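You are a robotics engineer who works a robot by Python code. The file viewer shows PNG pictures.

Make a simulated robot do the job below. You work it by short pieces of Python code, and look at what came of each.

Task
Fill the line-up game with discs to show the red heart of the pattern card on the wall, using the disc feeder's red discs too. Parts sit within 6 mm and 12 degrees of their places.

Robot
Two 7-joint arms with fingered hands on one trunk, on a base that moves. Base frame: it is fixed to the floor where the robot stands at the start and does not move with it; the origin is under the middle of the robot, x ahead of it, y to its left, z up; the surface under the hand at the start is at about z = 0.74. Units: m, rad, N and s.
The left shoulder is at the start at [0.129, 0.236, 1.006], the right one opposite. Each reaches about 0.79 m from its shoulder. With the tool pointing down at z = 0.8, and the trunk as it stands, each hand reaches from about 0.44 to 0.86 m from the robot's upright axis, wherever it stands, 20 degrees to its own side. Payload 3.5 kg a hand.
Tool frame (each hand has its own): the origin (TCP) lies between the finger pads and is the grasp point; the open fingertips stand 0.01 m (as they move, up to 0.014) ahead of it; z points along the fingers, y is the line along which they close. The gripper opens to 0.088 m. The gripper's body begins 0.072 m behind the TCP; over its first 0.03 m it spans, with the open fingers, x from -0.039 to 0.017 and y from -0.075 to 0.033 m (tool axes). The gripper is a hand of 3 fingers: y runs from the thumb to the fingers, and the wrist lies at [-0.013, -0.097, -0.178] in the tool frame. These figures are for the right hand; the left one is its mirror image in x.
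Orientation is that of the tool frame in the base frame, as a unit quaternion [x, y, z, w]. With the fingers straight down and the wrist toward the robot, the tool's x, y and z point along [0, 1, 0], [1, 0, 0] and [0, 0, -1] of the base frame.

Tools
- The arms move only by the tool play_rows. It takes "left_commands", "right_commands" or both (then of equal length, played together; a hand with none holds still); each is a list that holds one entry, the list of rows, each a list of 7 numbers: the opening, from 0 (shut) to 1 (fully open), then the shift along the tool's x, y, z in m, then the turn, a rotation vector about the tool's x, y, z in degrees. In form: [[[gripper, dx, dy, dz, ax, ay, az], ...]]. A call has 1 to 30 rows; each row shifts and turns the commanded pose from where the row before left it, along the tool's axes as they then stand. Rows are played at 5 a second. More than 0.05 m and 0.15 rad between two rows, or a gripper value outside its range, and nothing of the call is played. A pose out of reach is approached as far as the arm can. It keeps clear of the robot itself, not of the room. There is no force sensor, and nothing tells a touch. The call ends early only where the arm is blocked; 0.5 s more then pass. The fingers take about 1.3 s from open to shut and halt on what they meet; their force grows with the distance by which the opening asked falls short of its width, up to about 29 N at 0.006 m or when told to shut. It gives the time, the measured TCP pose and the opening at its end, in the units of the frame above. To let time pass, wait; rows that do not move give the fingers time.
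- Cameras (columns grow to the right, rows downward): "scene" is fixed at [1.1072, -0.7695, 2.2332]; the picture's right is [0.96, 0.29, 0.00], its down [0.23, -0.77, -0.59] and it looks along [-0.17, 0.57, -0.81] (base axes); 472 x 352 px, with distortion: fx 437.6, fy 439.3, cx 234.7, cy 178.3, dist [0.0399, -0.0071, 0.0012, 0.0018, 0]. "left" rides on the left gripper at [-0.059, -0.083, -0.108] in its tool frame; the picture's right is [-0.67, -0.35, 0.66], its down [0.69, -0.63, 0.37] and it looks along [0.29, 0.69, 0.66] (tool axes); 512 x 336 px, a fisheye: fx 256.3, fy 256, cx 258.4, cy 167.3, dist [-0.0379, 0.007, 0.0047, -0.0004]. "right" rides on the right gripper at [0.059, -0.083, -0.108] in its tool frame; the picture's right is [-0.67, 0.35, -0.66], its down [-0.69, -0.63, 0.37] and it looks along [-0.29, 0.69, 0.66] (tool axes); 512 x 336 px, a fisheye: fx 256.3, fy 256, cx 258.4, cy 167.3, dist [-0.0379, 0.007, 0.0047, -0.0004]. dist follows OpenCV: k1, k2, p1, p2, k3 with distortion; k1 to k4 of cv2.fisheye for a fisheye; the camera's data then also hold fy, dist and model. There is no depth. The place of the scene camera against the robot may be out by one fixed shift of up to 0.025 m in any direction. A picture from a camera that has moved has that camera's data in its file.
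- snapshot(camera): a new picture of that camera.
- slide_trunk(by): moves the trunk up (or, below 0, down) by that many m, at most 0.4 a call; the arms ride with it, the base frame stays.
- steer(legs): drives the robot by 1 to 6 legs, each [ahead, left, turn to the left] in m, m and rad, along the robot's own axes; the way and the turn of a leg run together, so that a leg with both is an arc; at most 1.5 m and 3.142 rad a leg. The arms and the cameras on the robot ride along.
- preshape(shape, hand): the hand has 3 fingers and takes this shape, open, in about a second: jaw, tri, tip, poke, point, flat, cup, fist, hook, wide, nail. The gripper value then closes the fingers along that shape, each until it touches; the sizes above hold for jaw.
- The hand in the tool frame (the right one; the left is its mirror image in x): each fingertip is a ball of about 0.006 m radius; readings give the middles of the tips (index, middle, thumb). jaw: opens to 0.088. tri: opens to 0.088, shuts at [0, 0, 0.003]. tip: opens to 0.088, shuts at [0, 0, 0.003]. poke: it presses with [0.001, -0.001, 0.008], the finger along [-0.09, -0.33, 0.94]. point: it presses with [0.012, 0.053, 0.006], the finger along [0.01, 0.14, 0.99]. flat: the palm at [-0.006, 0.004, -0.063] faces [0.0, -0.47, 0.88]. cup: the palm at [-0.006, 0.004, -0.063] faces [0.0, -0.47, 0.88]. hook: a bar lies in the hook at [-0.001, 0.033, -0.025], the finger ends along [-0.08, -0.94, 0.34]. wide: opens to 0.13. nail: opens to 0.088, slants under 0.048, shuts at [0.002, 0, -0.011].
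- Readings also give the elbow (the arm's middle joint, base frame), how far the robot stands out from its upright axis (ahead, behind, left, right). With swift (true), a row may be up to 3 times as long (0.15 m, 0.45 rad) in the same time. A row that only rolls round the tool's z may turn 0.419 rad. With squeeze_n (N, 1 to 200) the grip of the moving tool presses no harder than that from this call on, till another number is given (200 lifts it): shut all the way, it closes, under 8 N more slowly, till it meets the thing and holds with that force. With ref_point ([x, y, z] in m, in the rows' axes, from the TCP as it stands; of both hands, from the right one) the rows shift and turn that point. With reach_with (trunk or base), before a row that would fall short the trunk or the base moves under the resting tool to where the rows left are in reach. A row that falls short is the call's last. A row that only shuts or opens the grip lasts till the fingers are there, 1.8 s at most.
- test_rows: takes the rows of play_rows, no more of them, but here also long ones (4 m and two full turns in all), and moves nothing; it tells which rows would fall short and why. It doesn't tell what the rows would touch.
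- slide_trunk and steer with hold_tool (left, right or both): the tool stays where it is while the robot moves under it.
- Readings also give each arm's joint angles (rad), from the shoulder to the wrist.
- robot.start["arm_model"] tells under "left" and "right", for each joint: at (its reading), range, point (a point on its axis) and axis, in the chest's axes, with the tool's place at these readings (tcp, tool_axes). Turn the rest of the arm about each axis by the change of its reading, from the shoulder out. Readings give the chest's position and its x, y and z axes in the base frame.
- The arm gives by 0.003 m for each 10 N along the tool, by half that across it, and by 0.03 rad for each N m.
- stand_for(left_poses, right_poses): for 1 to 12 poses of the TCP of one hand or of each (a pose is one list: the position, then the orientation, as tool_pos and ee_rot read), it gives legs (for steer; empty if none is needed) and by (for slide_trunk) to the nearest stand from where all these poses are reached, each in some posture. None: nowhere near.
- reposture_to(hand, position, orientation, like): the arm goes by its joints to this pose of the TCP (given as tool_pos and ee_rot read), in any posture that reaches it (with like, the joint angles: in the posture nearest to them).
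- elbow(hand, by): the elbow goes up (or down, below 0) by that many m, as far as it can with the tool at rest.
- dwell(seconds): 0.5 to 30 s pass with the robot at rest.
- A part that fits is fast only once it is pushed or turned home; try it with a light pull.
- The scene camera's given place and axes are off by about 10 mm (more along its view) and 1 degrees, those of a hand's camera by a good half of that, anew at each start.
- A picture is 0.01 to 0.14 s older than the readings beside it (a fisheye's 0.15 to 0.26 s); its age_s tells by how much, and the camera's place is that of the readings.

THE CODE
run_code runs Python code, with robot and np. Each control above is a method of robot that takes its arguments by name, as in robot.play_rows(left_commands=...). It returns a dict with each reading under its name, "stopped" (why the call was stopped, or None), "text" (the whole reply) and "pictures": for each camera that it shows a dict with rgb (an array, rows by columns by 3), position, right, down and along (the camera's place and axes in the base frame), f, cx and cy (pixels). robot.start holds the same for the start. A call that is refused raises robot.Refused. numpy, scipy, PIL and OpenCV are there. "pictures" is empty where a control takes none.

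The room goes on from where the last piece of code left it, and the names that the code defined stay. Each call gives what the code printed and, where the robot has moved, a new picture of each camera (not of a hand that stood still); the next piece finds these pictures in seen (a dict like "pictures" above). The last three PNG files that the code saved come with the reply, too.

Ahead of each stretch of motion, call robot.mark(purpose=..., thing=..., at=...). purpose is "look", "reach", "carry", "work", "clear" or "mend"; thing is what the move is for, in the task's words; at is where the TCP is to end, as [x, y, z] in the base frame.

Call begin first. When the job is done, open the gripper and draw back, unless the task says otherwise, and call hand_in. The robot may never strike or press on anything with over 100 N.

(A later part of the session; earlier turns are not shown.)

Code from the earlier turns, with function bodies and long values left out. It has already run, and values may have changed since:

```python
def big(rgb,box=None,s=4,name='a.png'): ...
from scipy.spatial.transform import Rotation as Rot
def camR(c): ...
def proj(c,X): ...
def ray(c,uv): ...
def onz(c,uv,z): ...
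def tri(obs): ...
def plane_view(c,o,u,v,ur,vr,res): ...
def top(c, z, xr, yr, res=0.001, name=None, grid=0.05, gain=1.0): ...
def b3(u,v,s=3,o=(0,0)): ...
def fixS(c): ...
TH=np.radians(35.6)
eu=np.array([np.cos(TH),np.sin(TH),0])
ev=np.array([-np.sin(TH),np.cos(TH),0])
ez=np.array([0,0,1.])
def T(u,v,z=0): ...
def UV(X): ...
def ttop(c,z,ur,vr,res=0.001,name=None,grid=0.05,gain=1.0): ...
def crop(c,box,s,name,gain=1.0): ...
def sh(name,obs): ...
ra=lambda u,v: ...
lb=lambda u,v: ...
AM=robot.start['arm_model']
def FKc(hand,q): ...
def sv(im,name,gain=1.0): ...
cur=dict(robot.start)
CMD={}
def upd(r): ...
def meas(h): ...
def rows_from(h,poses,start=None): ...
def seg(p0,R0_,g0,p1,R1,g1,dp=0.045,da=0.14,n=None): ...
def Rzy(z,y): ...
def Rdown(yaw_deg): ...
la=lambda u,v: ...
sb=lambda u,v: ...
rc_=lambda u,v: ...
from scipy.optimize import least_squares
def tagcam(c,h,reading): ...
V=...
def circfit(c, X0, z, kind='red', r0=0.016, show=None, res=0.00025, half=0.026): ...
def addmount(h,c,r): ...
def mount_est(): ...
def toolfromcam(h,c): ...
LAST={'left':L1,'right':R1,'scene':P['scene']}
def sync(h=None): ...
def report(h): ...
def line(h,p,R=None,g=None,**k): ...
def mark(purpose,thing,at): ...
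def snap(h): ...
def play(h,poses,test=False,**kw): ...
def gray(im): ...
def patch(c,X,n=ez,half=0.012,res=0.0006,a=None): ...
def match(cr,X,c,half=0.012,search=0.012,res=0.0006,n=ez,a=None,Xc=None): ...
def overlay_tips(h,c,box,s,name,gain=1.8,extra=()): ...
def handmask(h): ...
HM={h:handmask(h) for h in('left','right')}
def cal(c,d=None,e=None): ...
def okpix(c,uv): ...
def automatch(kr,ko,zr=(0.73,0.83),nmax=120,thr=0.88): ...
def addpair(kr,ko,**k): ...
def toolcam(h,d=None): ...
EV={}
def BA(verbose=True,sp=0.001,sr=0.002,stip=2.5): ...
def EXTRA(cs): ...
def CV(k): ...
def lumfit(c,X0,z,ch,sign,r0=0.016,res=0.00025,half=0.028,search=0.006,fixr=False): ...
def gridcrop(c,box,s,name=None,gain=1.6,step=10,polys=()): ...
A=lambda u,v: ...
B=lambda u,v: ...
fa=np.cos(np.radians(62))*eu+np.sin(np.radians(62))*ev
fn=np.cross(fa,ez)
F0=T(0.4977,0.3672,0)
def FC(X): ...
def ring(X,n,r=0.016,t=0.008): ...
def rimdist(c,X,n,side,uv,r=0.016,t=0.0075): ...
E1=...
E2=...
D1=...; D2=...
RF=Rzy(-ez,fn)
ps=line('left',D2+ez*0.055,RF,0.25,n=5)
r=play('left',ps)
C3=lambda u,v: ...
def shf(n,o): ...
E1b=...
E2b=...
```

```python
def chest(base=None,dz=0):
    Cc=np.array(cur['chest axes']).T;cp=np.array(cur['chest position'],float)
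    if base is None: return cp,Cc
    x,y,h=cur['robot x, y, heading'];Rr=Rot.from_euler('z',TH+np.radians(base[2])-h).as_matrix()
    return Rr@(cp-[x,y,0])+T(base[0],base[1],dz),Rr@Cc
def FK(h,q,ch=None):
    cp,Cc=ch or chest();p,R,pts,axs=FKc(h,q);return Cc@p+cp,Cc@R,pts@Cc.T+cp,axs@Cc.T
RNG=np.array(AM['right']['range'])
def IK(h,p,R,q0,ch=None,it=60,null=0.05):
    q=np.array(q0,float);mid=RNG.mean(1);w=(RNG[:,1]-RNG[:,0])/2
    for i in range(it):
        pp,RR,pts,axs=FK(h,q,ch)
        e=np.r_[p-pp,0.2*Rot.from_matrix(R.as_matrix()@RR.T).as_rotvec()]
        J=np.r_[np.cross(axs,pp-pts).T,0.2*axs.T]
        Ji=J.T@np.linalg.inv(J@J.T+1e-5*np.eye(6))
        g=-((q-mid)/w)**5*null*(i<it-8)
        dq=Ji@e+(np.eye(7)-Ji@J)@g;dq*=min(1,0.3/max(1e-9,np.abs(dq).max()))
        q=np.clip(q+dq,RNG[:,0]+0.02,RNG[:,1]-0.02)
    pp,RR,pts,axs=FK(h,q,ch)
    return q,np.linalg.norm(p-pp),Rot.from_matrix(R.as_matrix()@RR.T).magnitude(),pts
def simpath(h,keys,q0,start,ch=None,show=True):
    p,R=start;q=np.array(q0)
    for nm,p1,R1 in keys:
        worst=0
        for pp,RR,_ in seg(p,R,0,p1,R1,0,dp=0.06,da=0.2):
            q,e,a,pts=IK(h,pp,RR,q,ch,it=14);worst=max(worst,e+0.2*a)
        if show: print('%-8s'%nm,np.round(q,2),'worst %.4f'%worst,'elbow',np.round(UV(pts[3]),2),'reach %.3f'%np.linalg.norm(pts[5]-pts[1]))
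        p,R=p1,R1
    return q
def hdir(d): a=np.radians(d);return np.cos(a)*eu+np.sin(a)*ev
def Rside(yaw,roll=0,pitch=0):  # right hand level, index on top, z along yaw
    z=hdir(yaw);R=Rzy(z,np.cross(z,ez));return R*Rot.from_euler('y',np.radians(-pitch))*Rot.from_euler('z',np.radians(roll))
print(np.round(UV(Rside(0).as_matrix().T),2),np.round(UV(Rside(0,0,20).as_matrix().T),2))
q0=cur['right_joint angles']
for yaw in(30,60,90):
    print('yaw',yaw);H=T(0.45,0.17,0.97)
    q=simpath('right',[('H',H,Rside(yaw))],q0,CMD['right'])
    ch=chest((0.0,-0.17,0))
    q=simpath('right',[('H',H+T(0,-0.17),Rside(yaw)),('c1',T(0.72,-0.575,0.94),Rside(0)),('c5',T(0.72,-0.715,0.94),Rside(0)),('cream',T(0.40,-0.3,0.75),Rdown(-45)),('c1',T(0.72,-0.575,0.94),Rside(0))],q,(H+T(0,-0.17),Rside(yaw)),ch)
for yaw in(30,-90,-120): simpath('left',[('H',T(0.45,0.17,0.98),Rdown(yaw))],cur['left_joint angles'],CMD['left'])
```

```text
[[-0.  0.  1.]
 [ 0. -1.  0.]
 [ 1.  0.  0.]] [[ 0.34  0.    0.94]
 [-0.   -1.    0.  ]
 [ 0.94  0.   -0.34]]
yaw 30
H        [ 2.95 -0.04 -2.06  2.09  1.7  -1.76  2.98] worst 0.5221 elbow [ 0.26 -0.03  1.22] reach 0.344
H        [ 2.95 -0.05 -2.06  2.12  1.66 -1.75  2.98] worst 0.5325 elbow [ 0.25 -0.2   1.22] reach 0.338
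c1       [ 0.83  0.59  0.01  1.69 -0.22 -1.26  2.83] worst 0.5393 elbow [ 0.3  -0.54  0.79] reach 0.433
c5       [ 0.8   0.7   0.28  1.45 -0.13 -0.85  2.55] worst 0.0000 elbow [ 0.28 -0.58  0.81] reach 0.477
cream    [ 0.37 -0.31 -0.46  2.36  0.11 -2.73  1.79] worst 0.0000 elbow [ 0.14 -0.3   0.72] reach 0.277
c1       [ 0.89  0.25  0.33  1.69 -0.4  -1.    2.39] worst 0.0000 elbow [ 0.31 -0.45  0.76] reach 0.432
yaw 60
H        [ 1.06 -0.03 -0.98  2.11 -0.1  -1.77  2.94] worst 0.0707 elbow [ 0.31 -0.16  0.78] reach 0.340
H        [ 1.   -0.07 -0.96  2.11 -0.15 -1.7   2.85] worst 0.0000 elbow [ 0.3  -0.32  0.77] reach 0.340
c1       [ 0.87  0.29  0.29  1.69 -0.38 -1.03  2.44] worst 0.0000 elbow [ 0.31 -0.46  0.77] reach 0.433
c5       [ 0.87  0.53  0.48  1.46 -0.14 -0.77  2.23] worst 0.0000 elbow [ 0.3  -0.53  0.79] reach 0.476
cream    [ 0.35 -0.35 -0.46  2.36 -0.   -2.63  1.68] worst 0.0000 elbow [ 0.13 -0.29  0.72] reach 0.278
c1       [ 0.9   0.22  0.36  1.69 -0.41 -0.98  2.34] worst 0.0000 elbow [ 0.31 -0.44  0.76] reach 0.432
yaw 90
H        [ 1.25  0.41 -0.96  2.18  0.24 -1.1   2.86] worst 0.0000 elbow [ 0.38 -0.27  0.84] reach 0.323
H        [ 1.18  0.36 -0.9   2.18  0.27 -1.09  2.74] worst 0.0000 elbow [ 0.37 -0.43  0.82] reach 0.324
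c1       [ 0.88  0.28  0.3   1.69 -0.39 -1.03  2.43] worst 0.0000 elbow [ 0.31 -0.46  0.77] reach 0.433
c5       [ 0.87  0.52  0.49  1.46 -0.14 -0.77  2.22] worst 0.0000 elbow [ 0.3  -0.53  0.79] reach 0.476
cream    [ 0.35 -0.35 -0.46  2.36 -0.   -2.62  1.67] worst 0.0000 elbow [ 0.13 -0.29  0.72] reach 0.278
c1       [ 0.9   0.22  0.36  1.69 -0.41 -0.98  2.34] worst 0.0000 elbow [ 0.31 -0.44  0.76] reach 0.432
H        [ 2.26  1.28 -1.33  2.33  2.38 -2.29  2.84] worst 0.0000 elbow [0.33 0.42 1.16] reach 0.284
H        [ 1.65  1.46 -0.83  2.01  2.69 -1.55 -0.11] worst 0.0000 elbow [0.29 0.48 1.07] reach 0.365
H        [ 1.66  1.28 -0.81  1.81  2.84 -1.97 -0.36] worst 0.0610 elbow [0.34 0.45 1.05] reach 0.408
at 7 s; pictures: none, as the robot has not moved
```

```python
rng=np.random.default_rng(0)
def allsol(h,p,R,ch,n=60):
    out=[]
    for i in range(n):
        q0=rng.uniform(RNG[:,0]*0.8,RNG[:,1]*0.9);q0[3]=1.6
        q,e,a,pts=IK(h,p,R,q0,ch,it=35,null=0)
        if e<0.001 and a<0.01: out.append((q,UV(pts[3]),np.min(np.r_[q-RNG[:,0],RNG[:,1]-q])))
    return out
def showsol(nm,h,p,R,ch,n=70):
    s=allsol(h,p,R,ch,n);print(nm,len(s))
    for br in(-1,1):
        l=sorted([x for x in s if np.sign(x[0][5])==br and x[2]>0.08],key=lambda x:x[1][2])
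        if l:
            for i in sorted(set(np.linspace(0,len(l)-1,4).astype(int))): print('   ',np.round(l[i][0],2),np.round(l[i][1],2),round(l[i][2],2))
ch=chest((0,-0.17,0))
showsol('game3 index up','right',T(0.72,-0.645,0.94),Rside(0),ch)
showsol('game3 index down','right',T(0.72,-0.645,0.94),Rside(0,180),ch)
showsol('cream -45','right',T(0.40,-0.3,0.75),Rdown(-45),ch)
showsol('cream 45','right',T(0.40,-0.3,0.75),Rdown(45),ch)
showsol('red 45','right',T(0.42,-0.05,0.75),Rdown(55),ch)
showsol('H90','right',T(0.45,0.0,0.97),Rside(90),ch)
```

```text
game3 index up 47
    [ 0.91  0.3   0.52  1.61 -0.27 -0.84  2.16] [ 0.31 -0.47  0.77] 0.7
    [ 1.22 -0.03  1.04  1.62 -0.13 -0.61  1.32] [ 0.36 -0.36  0.81] 0.37
    [ 1.57 -0.13  1.54  1.63  0.24 -0.56  0.51] [ 0.39 -0.31  0.89] 0.27
    [ 1.46  1.44 -1.39  1.63  0.32 -1.41 -2.37] [ 0.29 -0.66  1.02] 0.64
    [ 0.88  0.36  0.45  1.61  2.41  0.88 -1.34] [ 0.31 -0.49  0.77] 0.45
    [ 0.8   0.63  0.17  1.6   2.39  1.05 -1.02] [ 0.29 -0.56  0.8 ] 0.47
    [ 0.88  1.17 -0.45  1.61  2.5   1.31 -0.48] [ 0.27 -0.65  0.91] 0.36
    [ 1.8   1.43 -1.86  1.63  2.72  1.42  0.15] [ 0.31 -0.64  1.06] 0.14
game3 index down 50
    [ 0.91  0.93  0.33  1.03  2.29 -1.28 -2.37] [ 0.29 -0.62  0.87] 0.57
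    [ 1.36  0.51  1.33  1.05  1.52 -2.12 -2.13] [ 0.39 -0.51  0.89] 0.74
    [ 1.64  0.51  1.78  1.05  1.13 -2.37 -2.24] [ 0.42 -0.48  0.96] 0.49
    [ 2.    1.4  -2.45  1.04 -1.62 -1.28  2.87] [ 0.31 -0.64  1.08] 0.12
    [ 1.02  0.74  0.67  1.03 -2.06  1.55 -0.  ] [ 0.32 -0.58  0.86] 0.8
    [ 0.88  1.2  -0.15  1.02 -0.86  1.01 -0.07] [ 0.27 -0.66  0.92] 0.99
    [ 1.04  1.41 -0.72  1.04 -0.19  0.93 -0.37] [ 0.26 -0.67  0.98] 1.0
    [ 1.97  0.7   2.38  1.04  1.78  2.26 -1.21] [ 0.41 -0.5   1.05] 0.18
cream -45 25
    [ 0.38 -0.3  -0.47  2.36  0.15 -2.76  1.82] [ 0.14 -0.3   0.72] 0.1
    [ 1.67  0.8  -1.53  2.41  2.19 -2.69 -2.39] [ 0.41 -0.51  0.98] 0.1
    [ 1.67  0.8  -1.53  2.41  2.18 -2.69 -2.4 ] [ 0.41 -0.51  0.98] 0.1
    [ 1.72  0.8  -1.58  2.41  2.12 -2.59 -2.46] [ 0.42 -0.5   0.99] 0.1
    [ 2.08  0.74 -1.92  2.4  -2.62  2.01 -0.88] [ 0.42 -0.46  1.09] 0.11
    [ 2.11  0.73 -1.94  2.4  -2.59  1.98 -0.85] [ 0.42 -0.46  1.09] 0.11
cream 45 8
    [-1.    2.48  0.98  2.41  0.73 -0.68  1.55] [ 0.3 -0.6  1.1] 0.08
red 45 27
    [ 0.74 -0.24 -0.56  1.95  0.86 -2.17  0.67] [ 0.23 -0.3   0.74] 0.16
    [ 0.69 -0.3  -0.53  1.94  0.8  -2.18  0.59] [ 0.21 -0.28  0.74] 0.1
    [ 1.28  0.33 -1.04  1.97  1.17 -1.71  1.21] [ 0.38 -0.41  0.84] 0.54
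    [ 1.9   0.5  -1.62  1.98  1.13 -1.11  1.54] [ 0.43 -0.4   1.02] 0.53
    [ 1.74  0.49 -1.47  1.98 -2.68  1.26 -2.39] [ 0.43 -0.41  0.97] 0.18
    [ 1.83  0.5  -1.55  1.98 -2.63  1.17 -2.28] [ 0.43 -0.41  1.  ] 0.23
    [ 2.12  0.46 -1.83  1.98 -2.55  0.89 -1.92] [ 0.43 -0.38  1.08] 0.31
    [ 2.48  0.28 -2.17  1.97 -2.7   0.54 -1.23] [ 0.38 -0.3   1.16] 0.17
H90 34
    [ 0.72 -0.21 -0.54  2.15  0.5  -1.17  1.81] [ 0.23 -0.31  0.73] 0.2
    [ 0.65 -0.32 -0.49  2.15  0.53 -1.2   1.66] [ 0.2  -0.28  0.74] 0.08
    [ 1.62  0.6  -1.3   2.19  0.14 -1.16 -2.87] [ 0.42 -0.46  0.95] 0.14
    [ 2.83  0.18 -2.4   2.17  0.28 -1.6  -1.17] [ 0.31 -0.26  1.23] 0.14
    [ 1.3   0.45 -1.    2.18  2.77  1.1  -0.8 ] [ 0.39 -0.44  0.86] 0.09
    [ 1.66  0.61 -1.34  2.19  2.63  1.17 -0.3 ] [ 0.42 -0.46  0.97] 0.23
    [ 1.71  0.63 -1.38  2.19  2.61  1.18 -0.25] [ 0.43 -0.45  0.98] 0.25
    [ 2.05  0.63 -1.71  2.19  2.52  1.29  0.12] [ 0.43 -0.43  1.08] 0.32
at 7 s; pictures: none, as the robot has not moved
```

```python
def testkeys(h,keys,off=np.zeros(3),start=None,da=0.5,dp=0.15):
    p,R=start or CMD[h];ps=[]
    for nm,p1,R1 in keys:
        ps+=seg(p,R,0.4,p1-off,R1,0.4,dp=dp,da=da);p,R=p1-off,R1
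    rows=rows_from(h,ps);print(len(rows),robot.test_rows(**{h+'_commands':[rows]})['text'])
B0=(-0.08,-0.13,0);off=T(B0[0],B0[1]);ch=chest(B0)
HS=T(0.43,0.20,0.94)
keys=[('H',HS,Rside(55)),('c3',T(0.72,-0.645,0.94),Rside(0)),('cream',T(0.40,-0.3,0.75),Rdown(-45)),('c1',T(0.72,-0.575,0.94),Rside(0))]
testkeys('right',keys[:1],off);testkeys('right',keys[:2],off);testkeys('right',keys,off)
st0=(CMD['right'][0]+off,CMD['right'][1])
q=simpath('right',keys+[('c5',T(0.72,-0.715,0.94),Rside(0)),('redC',T(0.385,0.09,0.75),Rdown(30)),('c3',T(0.72,-0.645,0.94),Rside(0)),('red',T(0.43,-0.05,0.75),Rdown(-30)),('c3',T(0.72,-0.645,0.94),Rside(0)),('crA',T(0.39,-0.70,0.75),Rdown(-60)),('redB',T(0.565,-0.645,0.75),Rdown(-60))],cur['right_joint angles'],st0,ch)
q=simpath('left',[('f',CMD['left'][0],CMD['left'][1]),('H',HS+T(0.02,0.03,0.015),Rdown(55)),('crB',T(0.513,0.507,0.75),Rdown(20))],cur['left_joint angles'],(CMD['left'][0]+off,CMD['left'][1]),ch)
showsol('H','right',HS,Rside(55),ch,50)
```

```text
4 right hand would fall short: row 2, 4 (row 2: joint 7 at its end (1 is at the shoulder); short by 0.01 m and 0.035 rad; no clear posture reaches the last pose from here; it does with the base 0.0 m ahead and 0.1 to the left; it does with the tool turned by [0.0, 0.0, 0.262] rad about the base axes; with reach_with the robot looks for a place from which the rows are in reach)
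right fingertips at the last pose, as now bent (base frame): [[0.271, 0.567, 0.948], [0.272, 0.568, 0.934], [0.172, 0.565, 0.943]]
10 right hand would fall short: row 2, 4, 5 (row 2: joint 7 at its end (1 is at the shoulder); short by 0.01 m and 0.035 rad; another posture of the arm reaches the last pose; with reach_with the robot looks for a place from which the rows are in reach)
right fingertips at the last pose, as now bent (base frame): [[0.978, 0.006, 0.949], [0.98, 0.006, 0.935], [0.92, 0.086, 0.944]]
18 right hand would fall short: row 2, 4, 5 (row 2: joint 7 at its end (1 is at the shoulder); short by 0.01 m and 0.035 rad; another posture of the arm reaches the last pose; with reach_with the robot looks for a place from which the rows are in reach)
right fingertips at the last pose, as now bent (base frame): [[0.938, 0.063, 0.949], [0.939, 0.063, 0.935], [0.88, 0.143, 0.944]]
H        [ 1.24 -0.38 -0.81  1.2  -0.55 -1.35  2.98] worst 0.0995 elbow [ 0.21 -0.18  0.83] reach 0.518
c3       [ 1.13  0.48  0.47  1.07 -0.49 -0.59  2.35] worst 0.0052 elbow [ 0.28 -0.46  0.84] reach 0.534
cream    [ 0.6  -0.28 -0.12  2.19  0.11 -2.51  1.54] worst 0.0000 elbow [ 0.12 -0.26  0.73] reach 0.320
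c1       [ 1.13  0.31  0.46  1.22 -0.6  -0.7   2.39] worst 0.0000 elbow [ 0.28 -0.41  0.82] reach 0.515
c5       [ 1.21  0.61  0.56  0.82 -0.46 -0.38  2.2 ] worst 0.0000 elbow [ 0.29 -0.49  0.88] reach 0.562
redC     [ 1.27 -0.17 -0.86  1.44  0.81 -1.92  1.42] worst 0.0000 elbow [ 0.25 -0.23  0.83] reach 0.479
c3       [ 1.15  0.44  0.54  1.07 -0.51 -0.56  2.27] worst 0.0000 elbow [ 0.29 -0.45  0.84] reach 0.534
red      [ 0.94 -0.38 -0.43  1.51  0.23 -2.5   1.99] worst 0.0384 elbow [ 0.18 -0.21  0.78] reach 0.466
c3       [ 1.12  0.51  0.41  1.07 -0.48 -0.62  2.42] worst 0.0000 elbow [ 0.28 -0.47  0.84] reach 0.535
crA      [ 0.35  0.78  0.52  1.86  1.   -2.13  1.51] worst 0.0000 elbow [ 0.08 -0.58  0.79] reach 0.398
redB     [ 0.93  0.79  0.08  1.25  0.75 -1.91  1.53] worst 0.0000 elbow [ 0.23 -0.54  0.84] reach 0.510
f        [ 1.42  1.61 -0.97  1.02  2.51 -1.43 -0.34] worst 0.0000 elbow [0.17 0.38 1.06] reach 0.541
H        [ 1.83  1.59 -1.17  2.04  2.11 -2.3   2.59] worst 0.0000 elbow [0.19 0.36 1.1 ] reach 0.357
crB      [ 1.11  1.58 -1.15  1.07  1.93 -0.7   0.33] worst 0.0000 elbow [0.16 0.39 1.01] reach 0.534
H 10
    [ 1.66 -0.27 -1.19  1.19  0.1  -1.7  -2.72] [ 0.27 -0.18  0.91] 0.13
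    [ 1.67 -0.26 -1.2   1.19  0.12 -1.71 -2.71] [ 0.27 -0.18  0.92] 0.14
    [ 1.88 -0.21 -1.4   1.19  0.41 -1.78 -2.47] [ 0.28 -0.17  0.96] 0.19
    [ 2.04 -0.2  -1.55  1.2   0.62 -1.79 -2.3 ] [ 0.28 -0.17  1.  ] 0.21
    [ 1.74 -0.24 -1.27  1.19  2.29  1.74 -0.55] [ 0.28 -0.18  0.93] 0.16
    [ 1.84 -0.22 -1.36  1.19  2.4   1.77 -0.47] [ 0.28 -0.17  0.95] 0.18
at 7 s; pictures: scene
```

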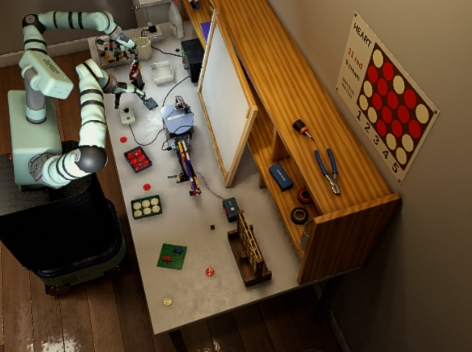

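```python
def Rleft_from(Rr):
    M=Rr.as_matrix();return Rzy(-M[:,0],-M[:,2])
def margin(q): return np.min(np.r_[q-RNG[:,0],RNG[:,1]-q])
def track(h,q,start,goal,ch):
    worst=0;mm=9
    for pp,RR,_ in seg(start[0],start[1],0,goal[0],goal[1],0,dp=0.1,da=0.3):
        q,e,a,pts=IK(h,pp,RR,q,ch,it=14);worst=max(worst,e+0.2*a);mm=min(mm,margin(q))
    return q,worst,mm,UV(pts[3])
res=[]
qR=np.array(cur['right_joint angles']);qL,_,_,_=IK('left',CMD['left'][0],CMD['left'][1],cur['left_joint angles'],ch)
qg=np.array([1.13,0.48,0.47,1.07,-0.49,-0.59,2.35])
for v in(-0.1,0.0,0.08):
  for z in(0.92,1.0):
    for yaw in(60,90,115):
      for be in(25,45,65):
        H=T(0.42,v,z);Rr=Rside(yaw,0,be);Rl=Rleft_from(Rr)
        a=track('right',qR,st0,(H,Rr),ch);b=track('left',qL,CMD['left'],(H-0.015*Rl.apply([0,0,1]),Rl),ch)
        if max(a[1],b[1])<0.003: res.append((min(a[2],b[2]),v,z,yaw,be,a,b))
res.sort(key=lambda x:-x[0])
for x in res[:14]: print(np.round(x[0],2),x[1:5],np.round(x[5][0],2),np.round(x[5][3],2),np.round(x[6][0],2),np.round(x[6][3],2))
print(len(res))
```

```text
0.38 (-0.1, 1.0, 115, 25) [ 1.55  1.09 -0.9   2.01  1.89 -0.64  1.36] [ 0.29 -0.55  1.  ] [ 1.59  1.2  -0.72  2.13  1.85 -0.99  0.52] [0.27 0.31 1.03]
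0.31 (-0.1, 0.92, 115, 25) [ 1.41  1.06 -1.    2.02  1.75 -0.49  1.24] [ 0.28 -0.55  0.97] [ 1.42  1.19 -0.8   2.2   1.61 -0.84  0.49] [0.26 0.32 0.99]
0.31 (0.0, 0.92, 115, 25) [ 1.54  0.76 -1.07  1.88  1.35 -0.55  1.64] [ 0.33 -0.47  0.95] [ 1.16  1.51 -0.61  2.19  2.1  -0.72 -0.06] [0.18 0.38 1.02]
0.29 (0.0, 1.0, 115, 25) [ 1.68  0.79 -0.99  1.88  1.55 -0.68  1.68] [ 0.34 -0.46  1.  ] [ 1.34  1.5  -0.53  2.11  2.26 -0.94  0.08] [0.19 0.37 1.04]
0.25 (-0.1, 1.0, 115, 45) [ 1.77  1.08 -0.99  2.    1.85 -0.96  1.5 ] [ 0.3  -0.53  1.05] [ 1.43  1.37 -0.81  2.27  1.42 -0.35  0.49] [0.23 0.35 1.02]
0.24 (-0.1, 0.92, 115, 45) [ 1.61  1.05 -1.07  2.05  1.61 -0.82  1.49] [ 0.3  -0.53  1.01] [ 1.19  1.28 -0.81  2.28  1.12 -0.28  0.51] [0.22 0.35 0.97]
0.21 (-0.1, 1.0, 90, 25) [ 1.68  1.14 -1.04  2.3   1.   -0.91  2.6 ] [ 0.29 -0.55  1.04] [ 1.52  1.02 -0.6   1.83  2.41 -1.28 -0.09] [0.3  0.28 0.99]
0.17 (-0.1, 0.92, 90, 25) [ 1.43  1.07 -1.06  2.31  0.71 -0.89  2.61] [ 0.28 -0.55  0.97] [ 1.35  1.02 -0.65  1.9   2.3  -1.15 -0.24] [0.28 0.29 0.95]
0.17 (0.0, 0.92, 90, 25) [ 1.58  0.72 -1.15  2.12  0.68 -1.09  2.75] [ 0.33 -0.45  0.96] [ 1.16  1.24 -0.49  1.88  2.6  -1.29 -0.45] [0.23 0.35 0.96]
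0.15 (-0.1, 0.92, 90, 45) [ 1.78  1.05 -1.23  2.27  1.13 -1.15  2.49] [ 0.31 -0.52  1.04] [ 1.07  0.95 -0.48  1.91  2.45 -0.96 -0.61] [0.25 0.3  0.89]
0.13 (0.0, 1.0, 90, 25) [ 1.8   0.79 -1.12  2.12  0.93 -1.12  2.76] [ 0.34 -0.45  1.03] [ 1.34  1.24 -0.45  1.81  2.69 -1.43 -0.26] [0.25 0.34 1.  ]
0.13 (-0.1, 1.0, 90, 45) [ 1.97  1.1  -1.18  2.21  1.42 -1.17  2.4 ] [ 0.3  -0.52  1.1 ] [ 1.24  0.99 -0.44  1.89  2.48 -1.   -0.42] [0.27 0.3  0.93]
0.11 (0.08, 0.92, 115, 25) [ 1.62  0.51 -1.11  1.69  1.21 -0.59  1.77] [ 0.35 -0.39  0.95] [ 0.88  1.74 -0.45  2.08  2.65 -0.74 -0.63] [0.12 0.4  1.05]
0.09 (0.08, 1.0, 115, 25) [ 1.76  0.54 -1.03  1.69  1.4  -0.7   1.79] [ 0.35 -0.39  1.  ] [ 1.08  1.75 -0.4   2.01  2.69 -0.95 -0.37] [0.13 0.39 1.07]
21
at 7 s; pictures: none, as the robot has not moved
```

```python
tg=F0+fa*0.053+fn*0.004+ez*0.880
r=play('left',line('left',tg,n=4));print(FC(np.array(r['left_tool_pos'])))
V['L4']=LAST['left']
HM['left'][170:290,200:295]=1
addpair('L4','L3',zr=(0.735,0.885));addpair('L4','L2',zr=(0.735,0.885));addpair('L4','L1',zr=(0.735,0.885))
BA(False);print(EV['L4'])
gridcrop(CV('L4'),(220,140,400,290),8,'a.png',1.8,polys=ring(D1,fn,t=0.007)+ring(D2,fn,t=0.007));
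gridcrop(CV('L4'),(220,140,400,290),8,'b.png',1.8);
```

```text
left at [0.524  0.4115 0.8816] err mm [-2.1 -0.6  1.6] deg [-0.16 -0.01 -0.27] open 0.0189 q [1.29, 1.953, -1.051, 1.869, 2.286, -0.897, -0.063] t 8.2
[0.0527 0.0044 0.8809]
L4 L3 91
L4 L2 79
L4 L1 42
left [ 2.3 -2.4  7.1] [-0.34  0.06  0.48] sd [0.9 1.1 1.6] [0.18 0.21 0.14]
right [-2.8 -3.6 -7.7] [-0.16 -0.11 -0.2 ] sd [1.1 1.1 1.7] [0.19 0.21 0.13]
scene [ -1.   -0.5 -35. ] [-1.05 -0.    0.44] sd [13.1  8.4 10.8] [0.26 0.39 0.28]
left [0.1 0.8] left [ 0.7 -0.5] left [-2.1  0. ] right [-1.3  0.5] right [-1.1  0.3] right [ 1.3 -0.2] [ 4.10420510e-04  8.00573033e-04 -4.02440800e-04 -9.07841904e-05
 -1.37977394e-03  1.91659882e-04]
at 8 s; pictures: scene, left, a.png, b.png
```

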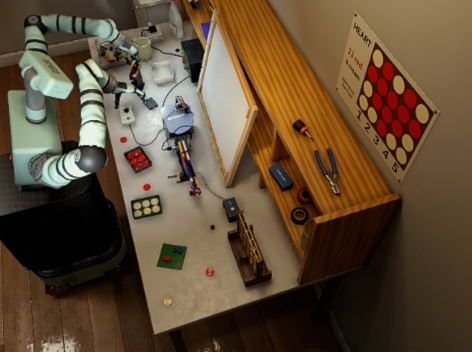

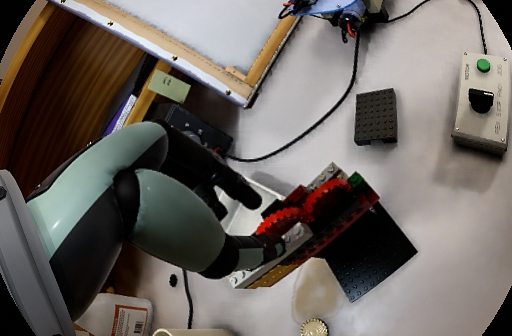

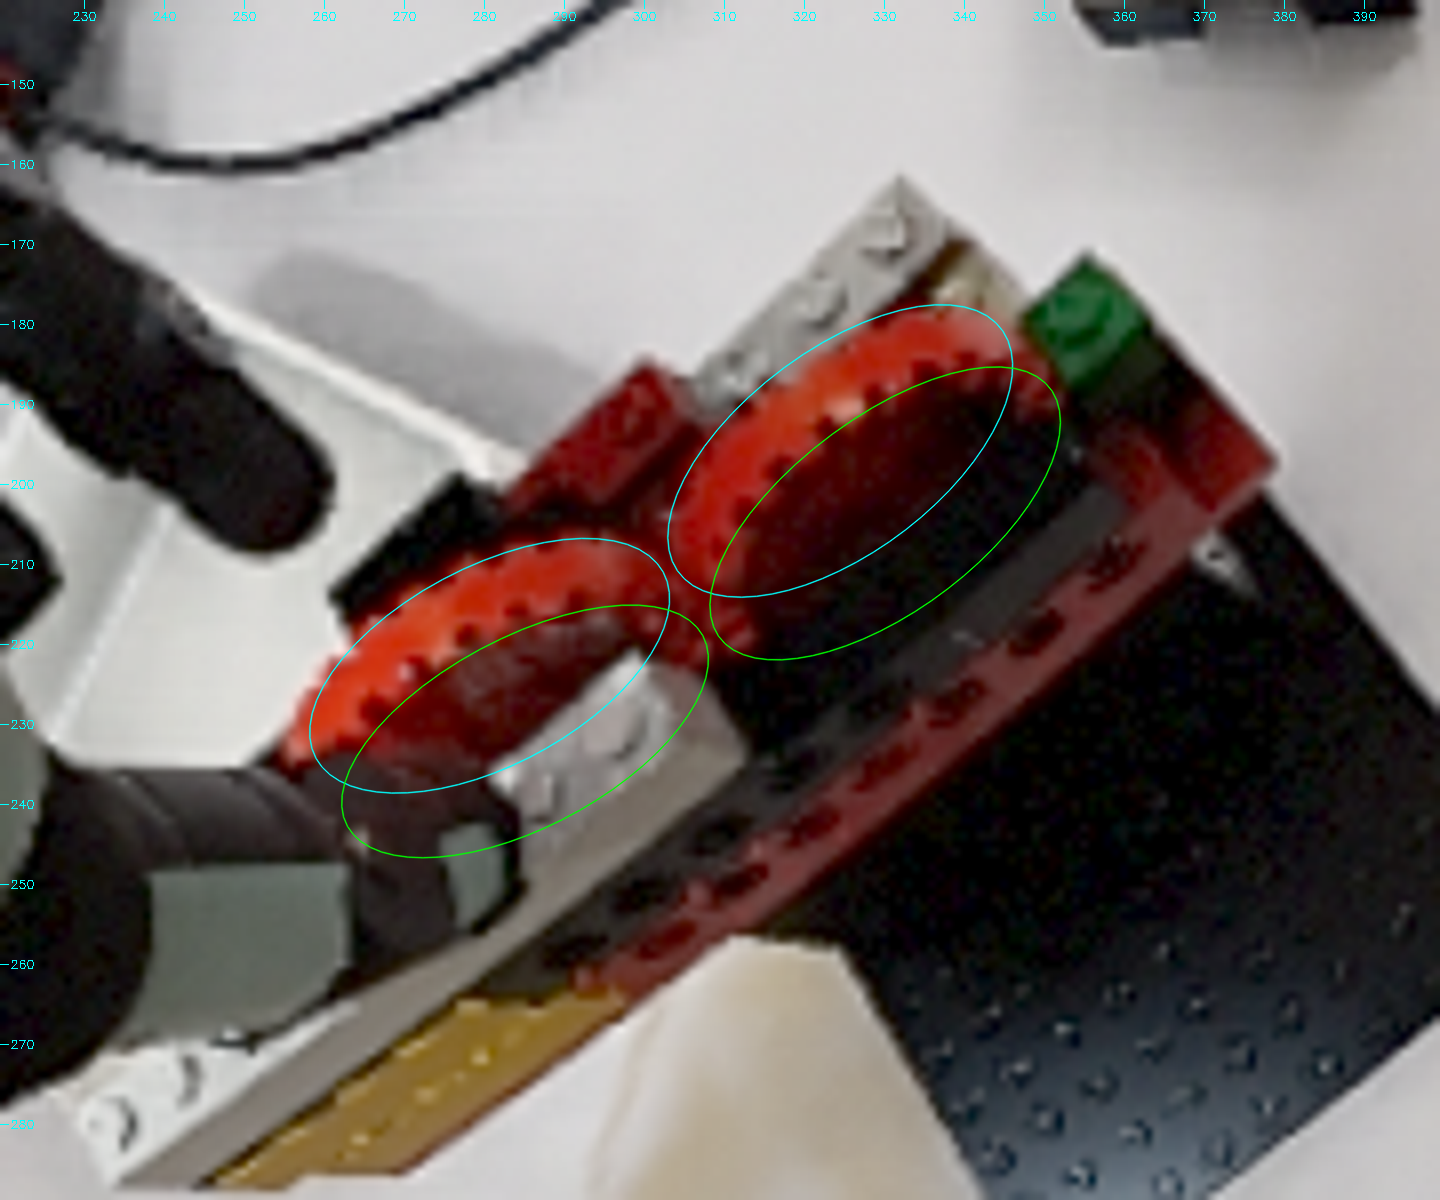

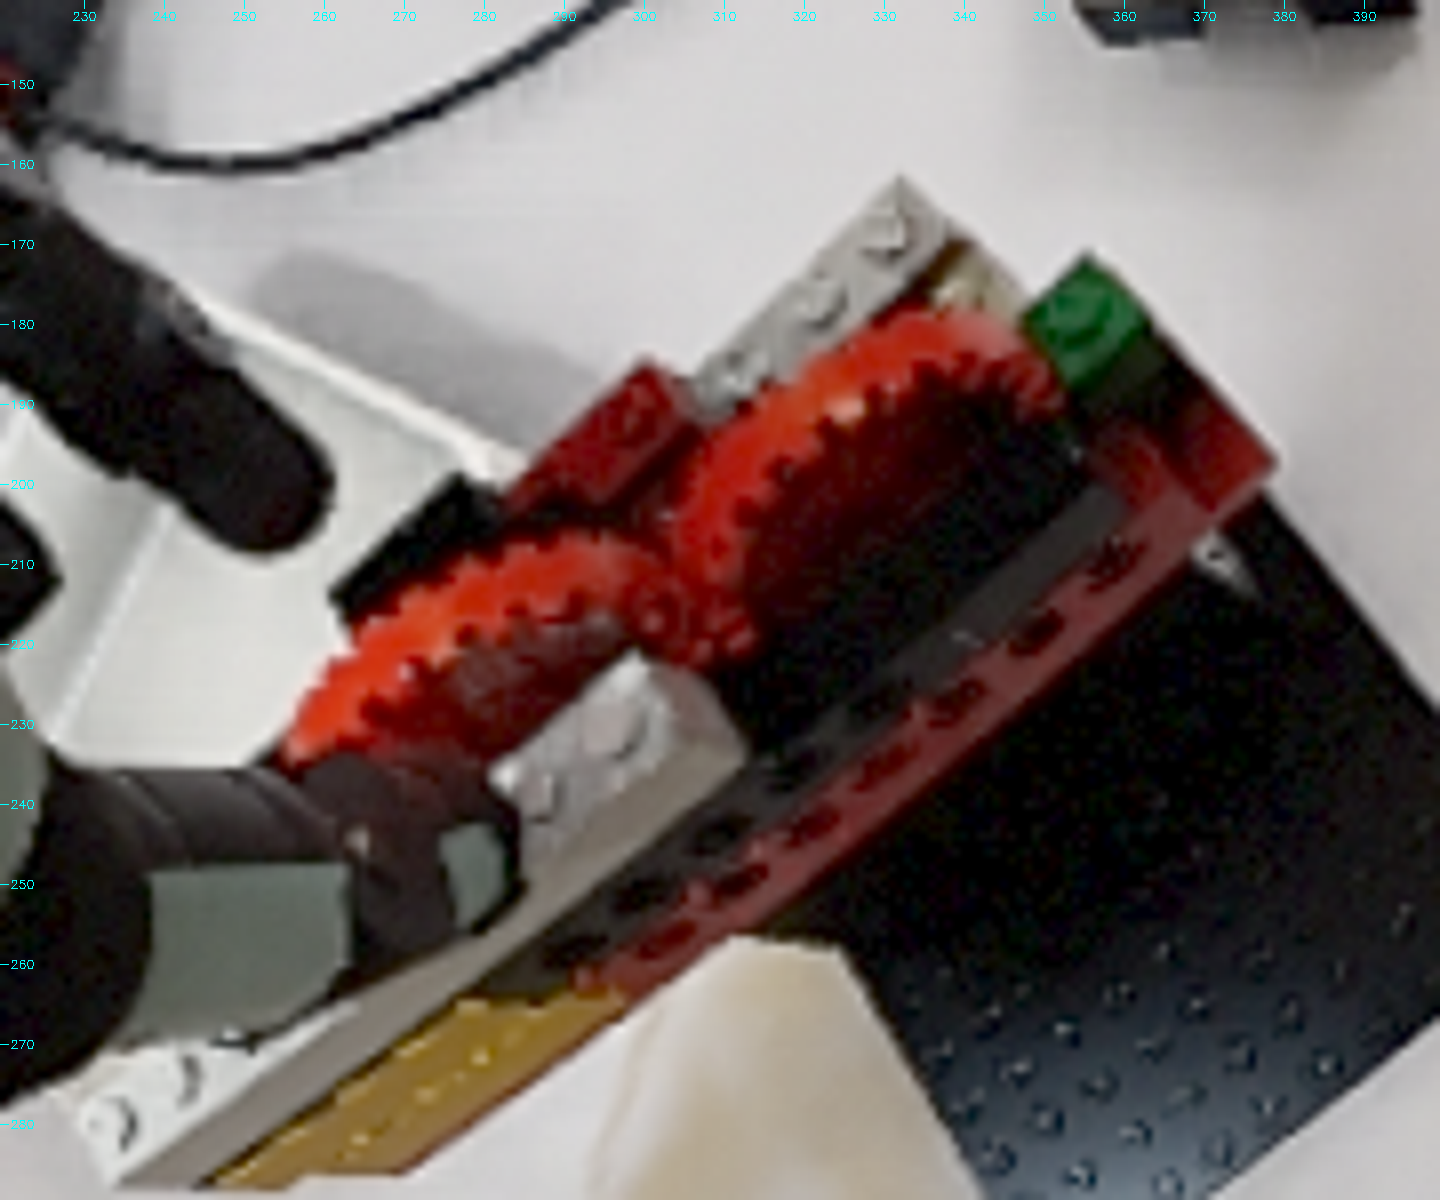

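```python
C4=lambda u,v:(CV('L4'),b3(u,v,8,(220,140)))
w1=shf('w near inner',[A(550,603),B(303,428),C3(688,568),C4(638,647)])
w2=shf('w near outer',[A(603,678),B(310,520),C3(750,658),C4(690,725)])
shf('w near outer bottom',[A(660,690),B(355,505),C3(798,665),C4(750,755)])
shf('w far end outer',[C3(108,1128),C4(110,1188)])
shf('w far end inner',[C3(68,1047),C4(68,1098)])
shf('green corner',[A(990,190),C3(1142,143),C4(1087,252)])
shf('wb',[A(797,122),B(640,188),C3(943,62),C4(902,172)])
shf('wb2',[A(850,190),B(645,272),C3(1003,133),C4(958,238)])
shf('rb',[A(545,312),B(400,222),C3(678,253),C4(648,355)])
shf('bb',[A(238,545),B(172,243),C3(345,505),C4(325,598)])
shf('bb2',[A(370,425),B(285,225),C3(492,372),C4(460,472)])
E1c=[(C4,1,[(960,310),(900,312),(840,340),(780,378),(720,430),(680,490)]),(C4,-1,[(1040,395),(970,372),(900,398),(830,432),(770,480),(730,550)])]
E2c=[(C4,1,[(590,535),(530,540),(460,565),(400,600),(340,655),(290,730)]),(C4,-1,[(600,603),(530,615),(460,648),(400,690),(360,730)])]
for E,x0,nm in((E1+E1b+E1c,[0.02,0.002,0.851],'D1'),(E2+E2b+E2c,[0.051,0.002,0.86],'D2')):
    EE=[(F(0,0)[0],sd,F(*p)[1]) for F,sd,l in E for p in l]
    f=lambda x:np.array([rimdist(c,F0+fa*x[0]+fn*x[1]+ez*x[2],fn,sd,uv,t=x[3]) for c,sd,uv in EE])
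    s=least_squares(f,x0+[0.007],x_scale=0.001);print(nm,np.round(s.x,4),np.round(s.fun,1))
    globals()[nm]=F0+fa*s.x[0]+fn*s.x[1]+ez*s.x[2]
print(cur['left_fingertips'])
p,R=toolfromcam('left',V['L4']);e=EV['L4'];p=p+e[:3];print('tool',FC(p))
pl=ring(D1,fn,t=0.007)+ring(D2,fn,t=0.007)
def ballpoly(c,X,r=0.0055):
    d=X-c['position'];d/=np.linalg.norm(d);a=np.cross(d,ez);a/=np.linalg.norm(a);b=np.cross(d,a);an=np.linspace(0,2*np.pi,40)
    return (X+r*(np.outer(np.cos(an),a)+np.outer(np.sin(an),b)),(255,0,255))
pl+=[ballpoly(CV('L4'),p+R.apply(t)) for t in cur['left_fingertips']]
gridcrop(CV('L4'),(220,140,400,290),8,'a.png',1.8,polys=pl);
```

```text
w near inner [ 0.0386 -0.0038  0.8651] [[0.3, 0.2], [0.2, 0.2], [-0.0, -0.4], [-1.1, -0.3]]
w near outer [ 0.0378 -0.0127  0.8659] [[0.9, 0.6], [-0.4, -0.7], [0.4, -0.5], [-0.2, 0.8]]
w near outer bottom [ 0.0382 -0.0118  0.857 ] [[-0.4, 0.1], [0.4, 0.6], [-0.0, -0.2], [-0.9, -1.1]]
w far end outer [ 0.1049 -0.0103  0.8614] [[0.1, 0.4], [-0.1, -0.5]]
w far end inner [ 0.1011 -0.0044  0.8669] [[0.1, -0.2], [-0.2, 0.3]]
green corner [-0.0033  0.0104  0.8365] [[-0.9, 0.4], [0.1, -0.4], [1.3, -0.2]]
wb [0.0035 0.02   0.8513] [[-0.5, 0.6], [0.2, 0.1], [0.4, -0.3], [-0.2, -0.7]]
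wb2 [0.0034 0.0116 0.8513] [[-0.1, 0.8], [-0.1, -0.4], [0.7, -0.1], [0.1, -0.6]]
rb [0.0268 0.0174 0.8622] [[-0.2, 0.4], [0.5, 0.5], [0.2, -0.2], [-1.7, -1.1]]
bb [0.059  0.0193 0.865 ] [[-0.5, 0.4], [0.6, 0.7], [-0.4, -0.4], [-0.8, -1.1]]
bb2 [0.044  0.0202 0.8632] [[-0.1, 0.3], [0.2, 0.2], [-0.1, 0.1], [-0.3, -0.8]]
D1 [0.0224 0.0036 0.8455 0.0063] [0.4 0.4 0.5 0.5 0.2 0.1 0.7 0.6 0.2 0.3 0.1 0.5 0.6 1.2 1.8 0.2 0.7 0.
 0.9 0.5 0.1 0.5 0.7 0.8 0.4 0.3 1.  0.2 0.5 0.  0.  0.4 0.4 1.2 0.4 0.7
 0.2 0.6 0.7]
D2 [0.0521 0.003  0.8589 0.0062] [0.1 0.3 0.6 0.8 0.7 0.2 0.7 0.8 0.5 0.6 1.  0.6 0.  0.3 0.7 1.3 0.3 0.2
 0.9 1.  0.8 0.  0.  0.6 0.5 0.9 2.1 0.  0.2 0.1 0.  0.4 0.9 0.6 0.1 0.
 0.1 0.1]
[[-0.0003, 0.0164, 0.005], [0.0071, -0.003, -0.0403], [0.0002, -0.0172, 0.003]]
tool [0.0522 0.003  0.8812]
at 8 s; pictures: a.png
```

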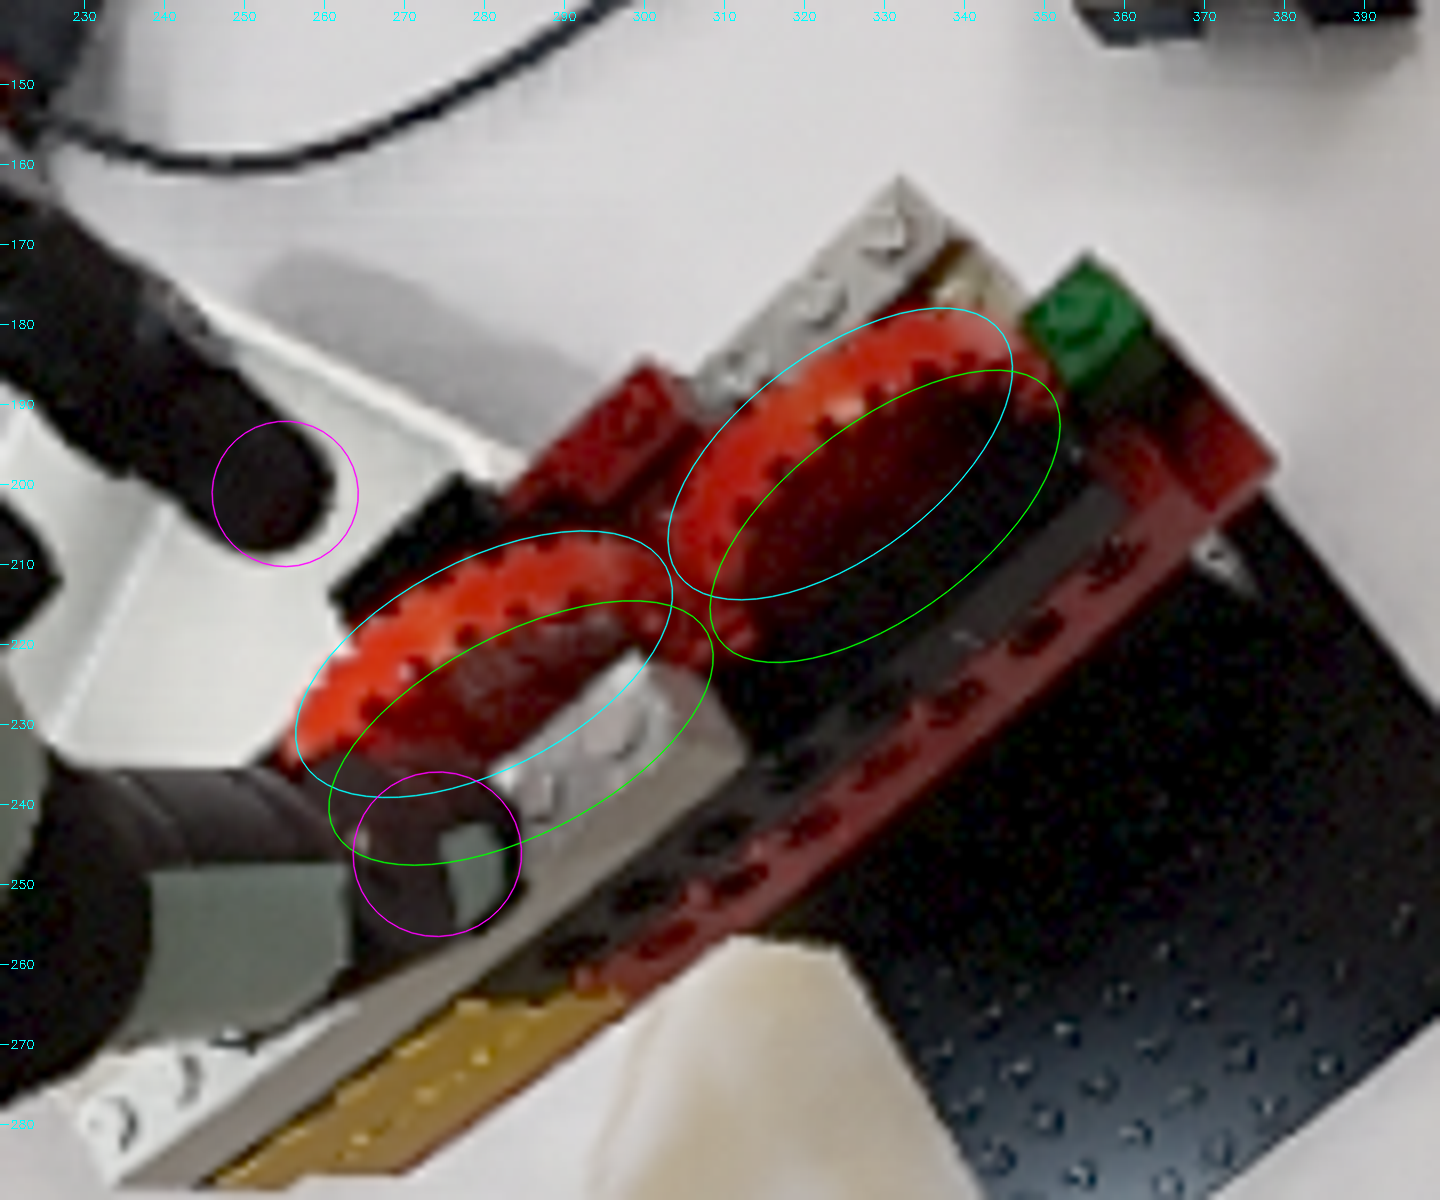

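```python
tg=F0+fa*0.0525+fn*0.0035+ez*0.8735
ps=line('left',tg,n=2);ps+=[(tg,RF,0.25),(tg,RF,0.0)]
r=play('left',ps,squeeze_n=10);print(FC(np.array(r['left_tool_pos'])),r['left_fingertips'])
V['L5']=LAST['left'];c=cal(V['L5']);p,R=toolfromcam('left',V['L5'])
pl=ring(D1,fn,t=0.007)+ring(D2,fn,t=0.007)+[ballpoly(c,p+R.apply(t)) for t in cur['left_fingertips']]
gridcrop(c,(210,140,390,290),8,'a.png',1.8,polys=pl);
```

```text
left at [0.5229 0.4124 0.8768] err mm [-2.5  0.5  3.3] deg [-0.2   0.   -0.24] open 0.0097 q [1.281, 1.951, -1.056, 1.873, 2.278, -0.878, -0.07] t 13.9
[0.0529 0.0023 0.8762] [[-0.0009, 0.0082, 0.0031], [0.0067, -0.0029, -0.0442], [0.0004, -0.0118, 0.0023]]
at 14 s; pictures: scene, left, a.png
```

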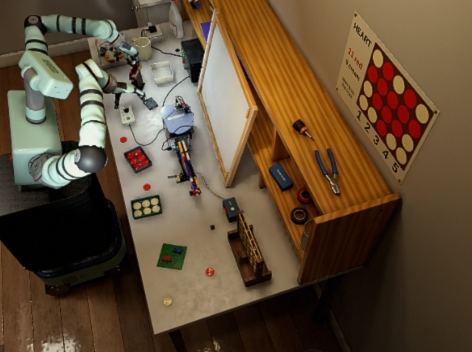

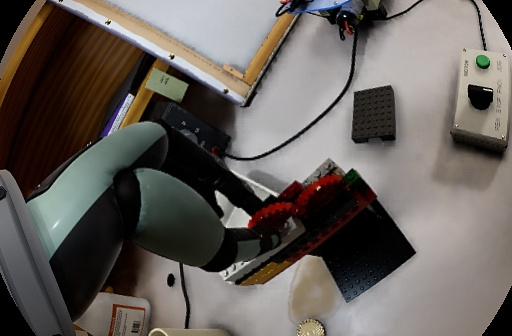

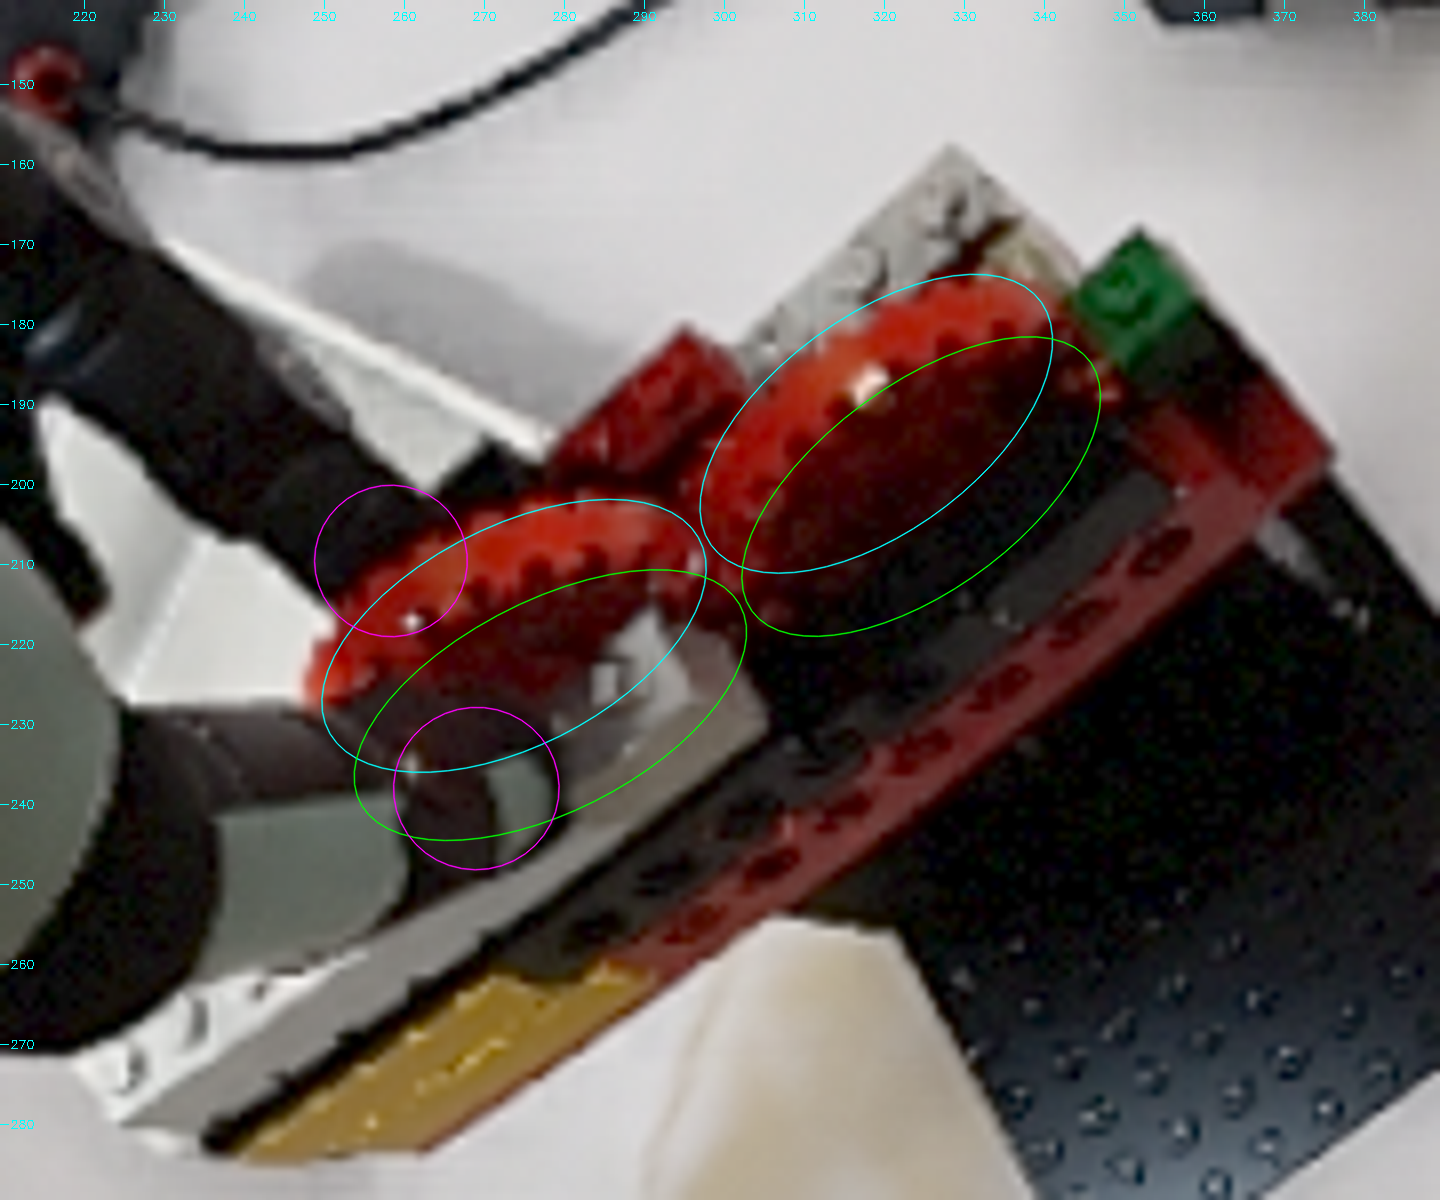

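```python
mark('carry',"disc feeder's upper red disc",tg+ez*0.03)
r=play('left',line('left',tg+ez*0.03,n=5));print(FC(np.array(r['left_tool_pos'])),r['left_fingertips'])
V['L6']=LAST['left'];c=cal(V['L6']);p,R=toolfromcam('left',V['L6'])
pl=ring(D1,fn,t=0.007)+ring(D2+ez*(p[2]-0.8768),fn,t=0.007)+[ballpoly(c,p+R.apply(t)) for t in cur['left_fingertips']]
gridcrop(c,(210,140,390,290),8,'a.png',1.8,polys=pl);
```

```text
left at [0.5242 0.4121 0.9052] err mm [-1.3  0.2  1.7] deg [-0.16  0.05 -0.26] open 0.0055 q [1.316, 1.965, -1.009, 1.855, 2.327, -0.979, -0.028] t 15.2
[0.052  0.0015 0.9044] [[-0.0016, 0.0055, 0.003], [0.0076, -0.0025, -0.0489], [0.0013, -0.0081, 0.0016]]
at 15 s; pictures: scene, left, a.png
```

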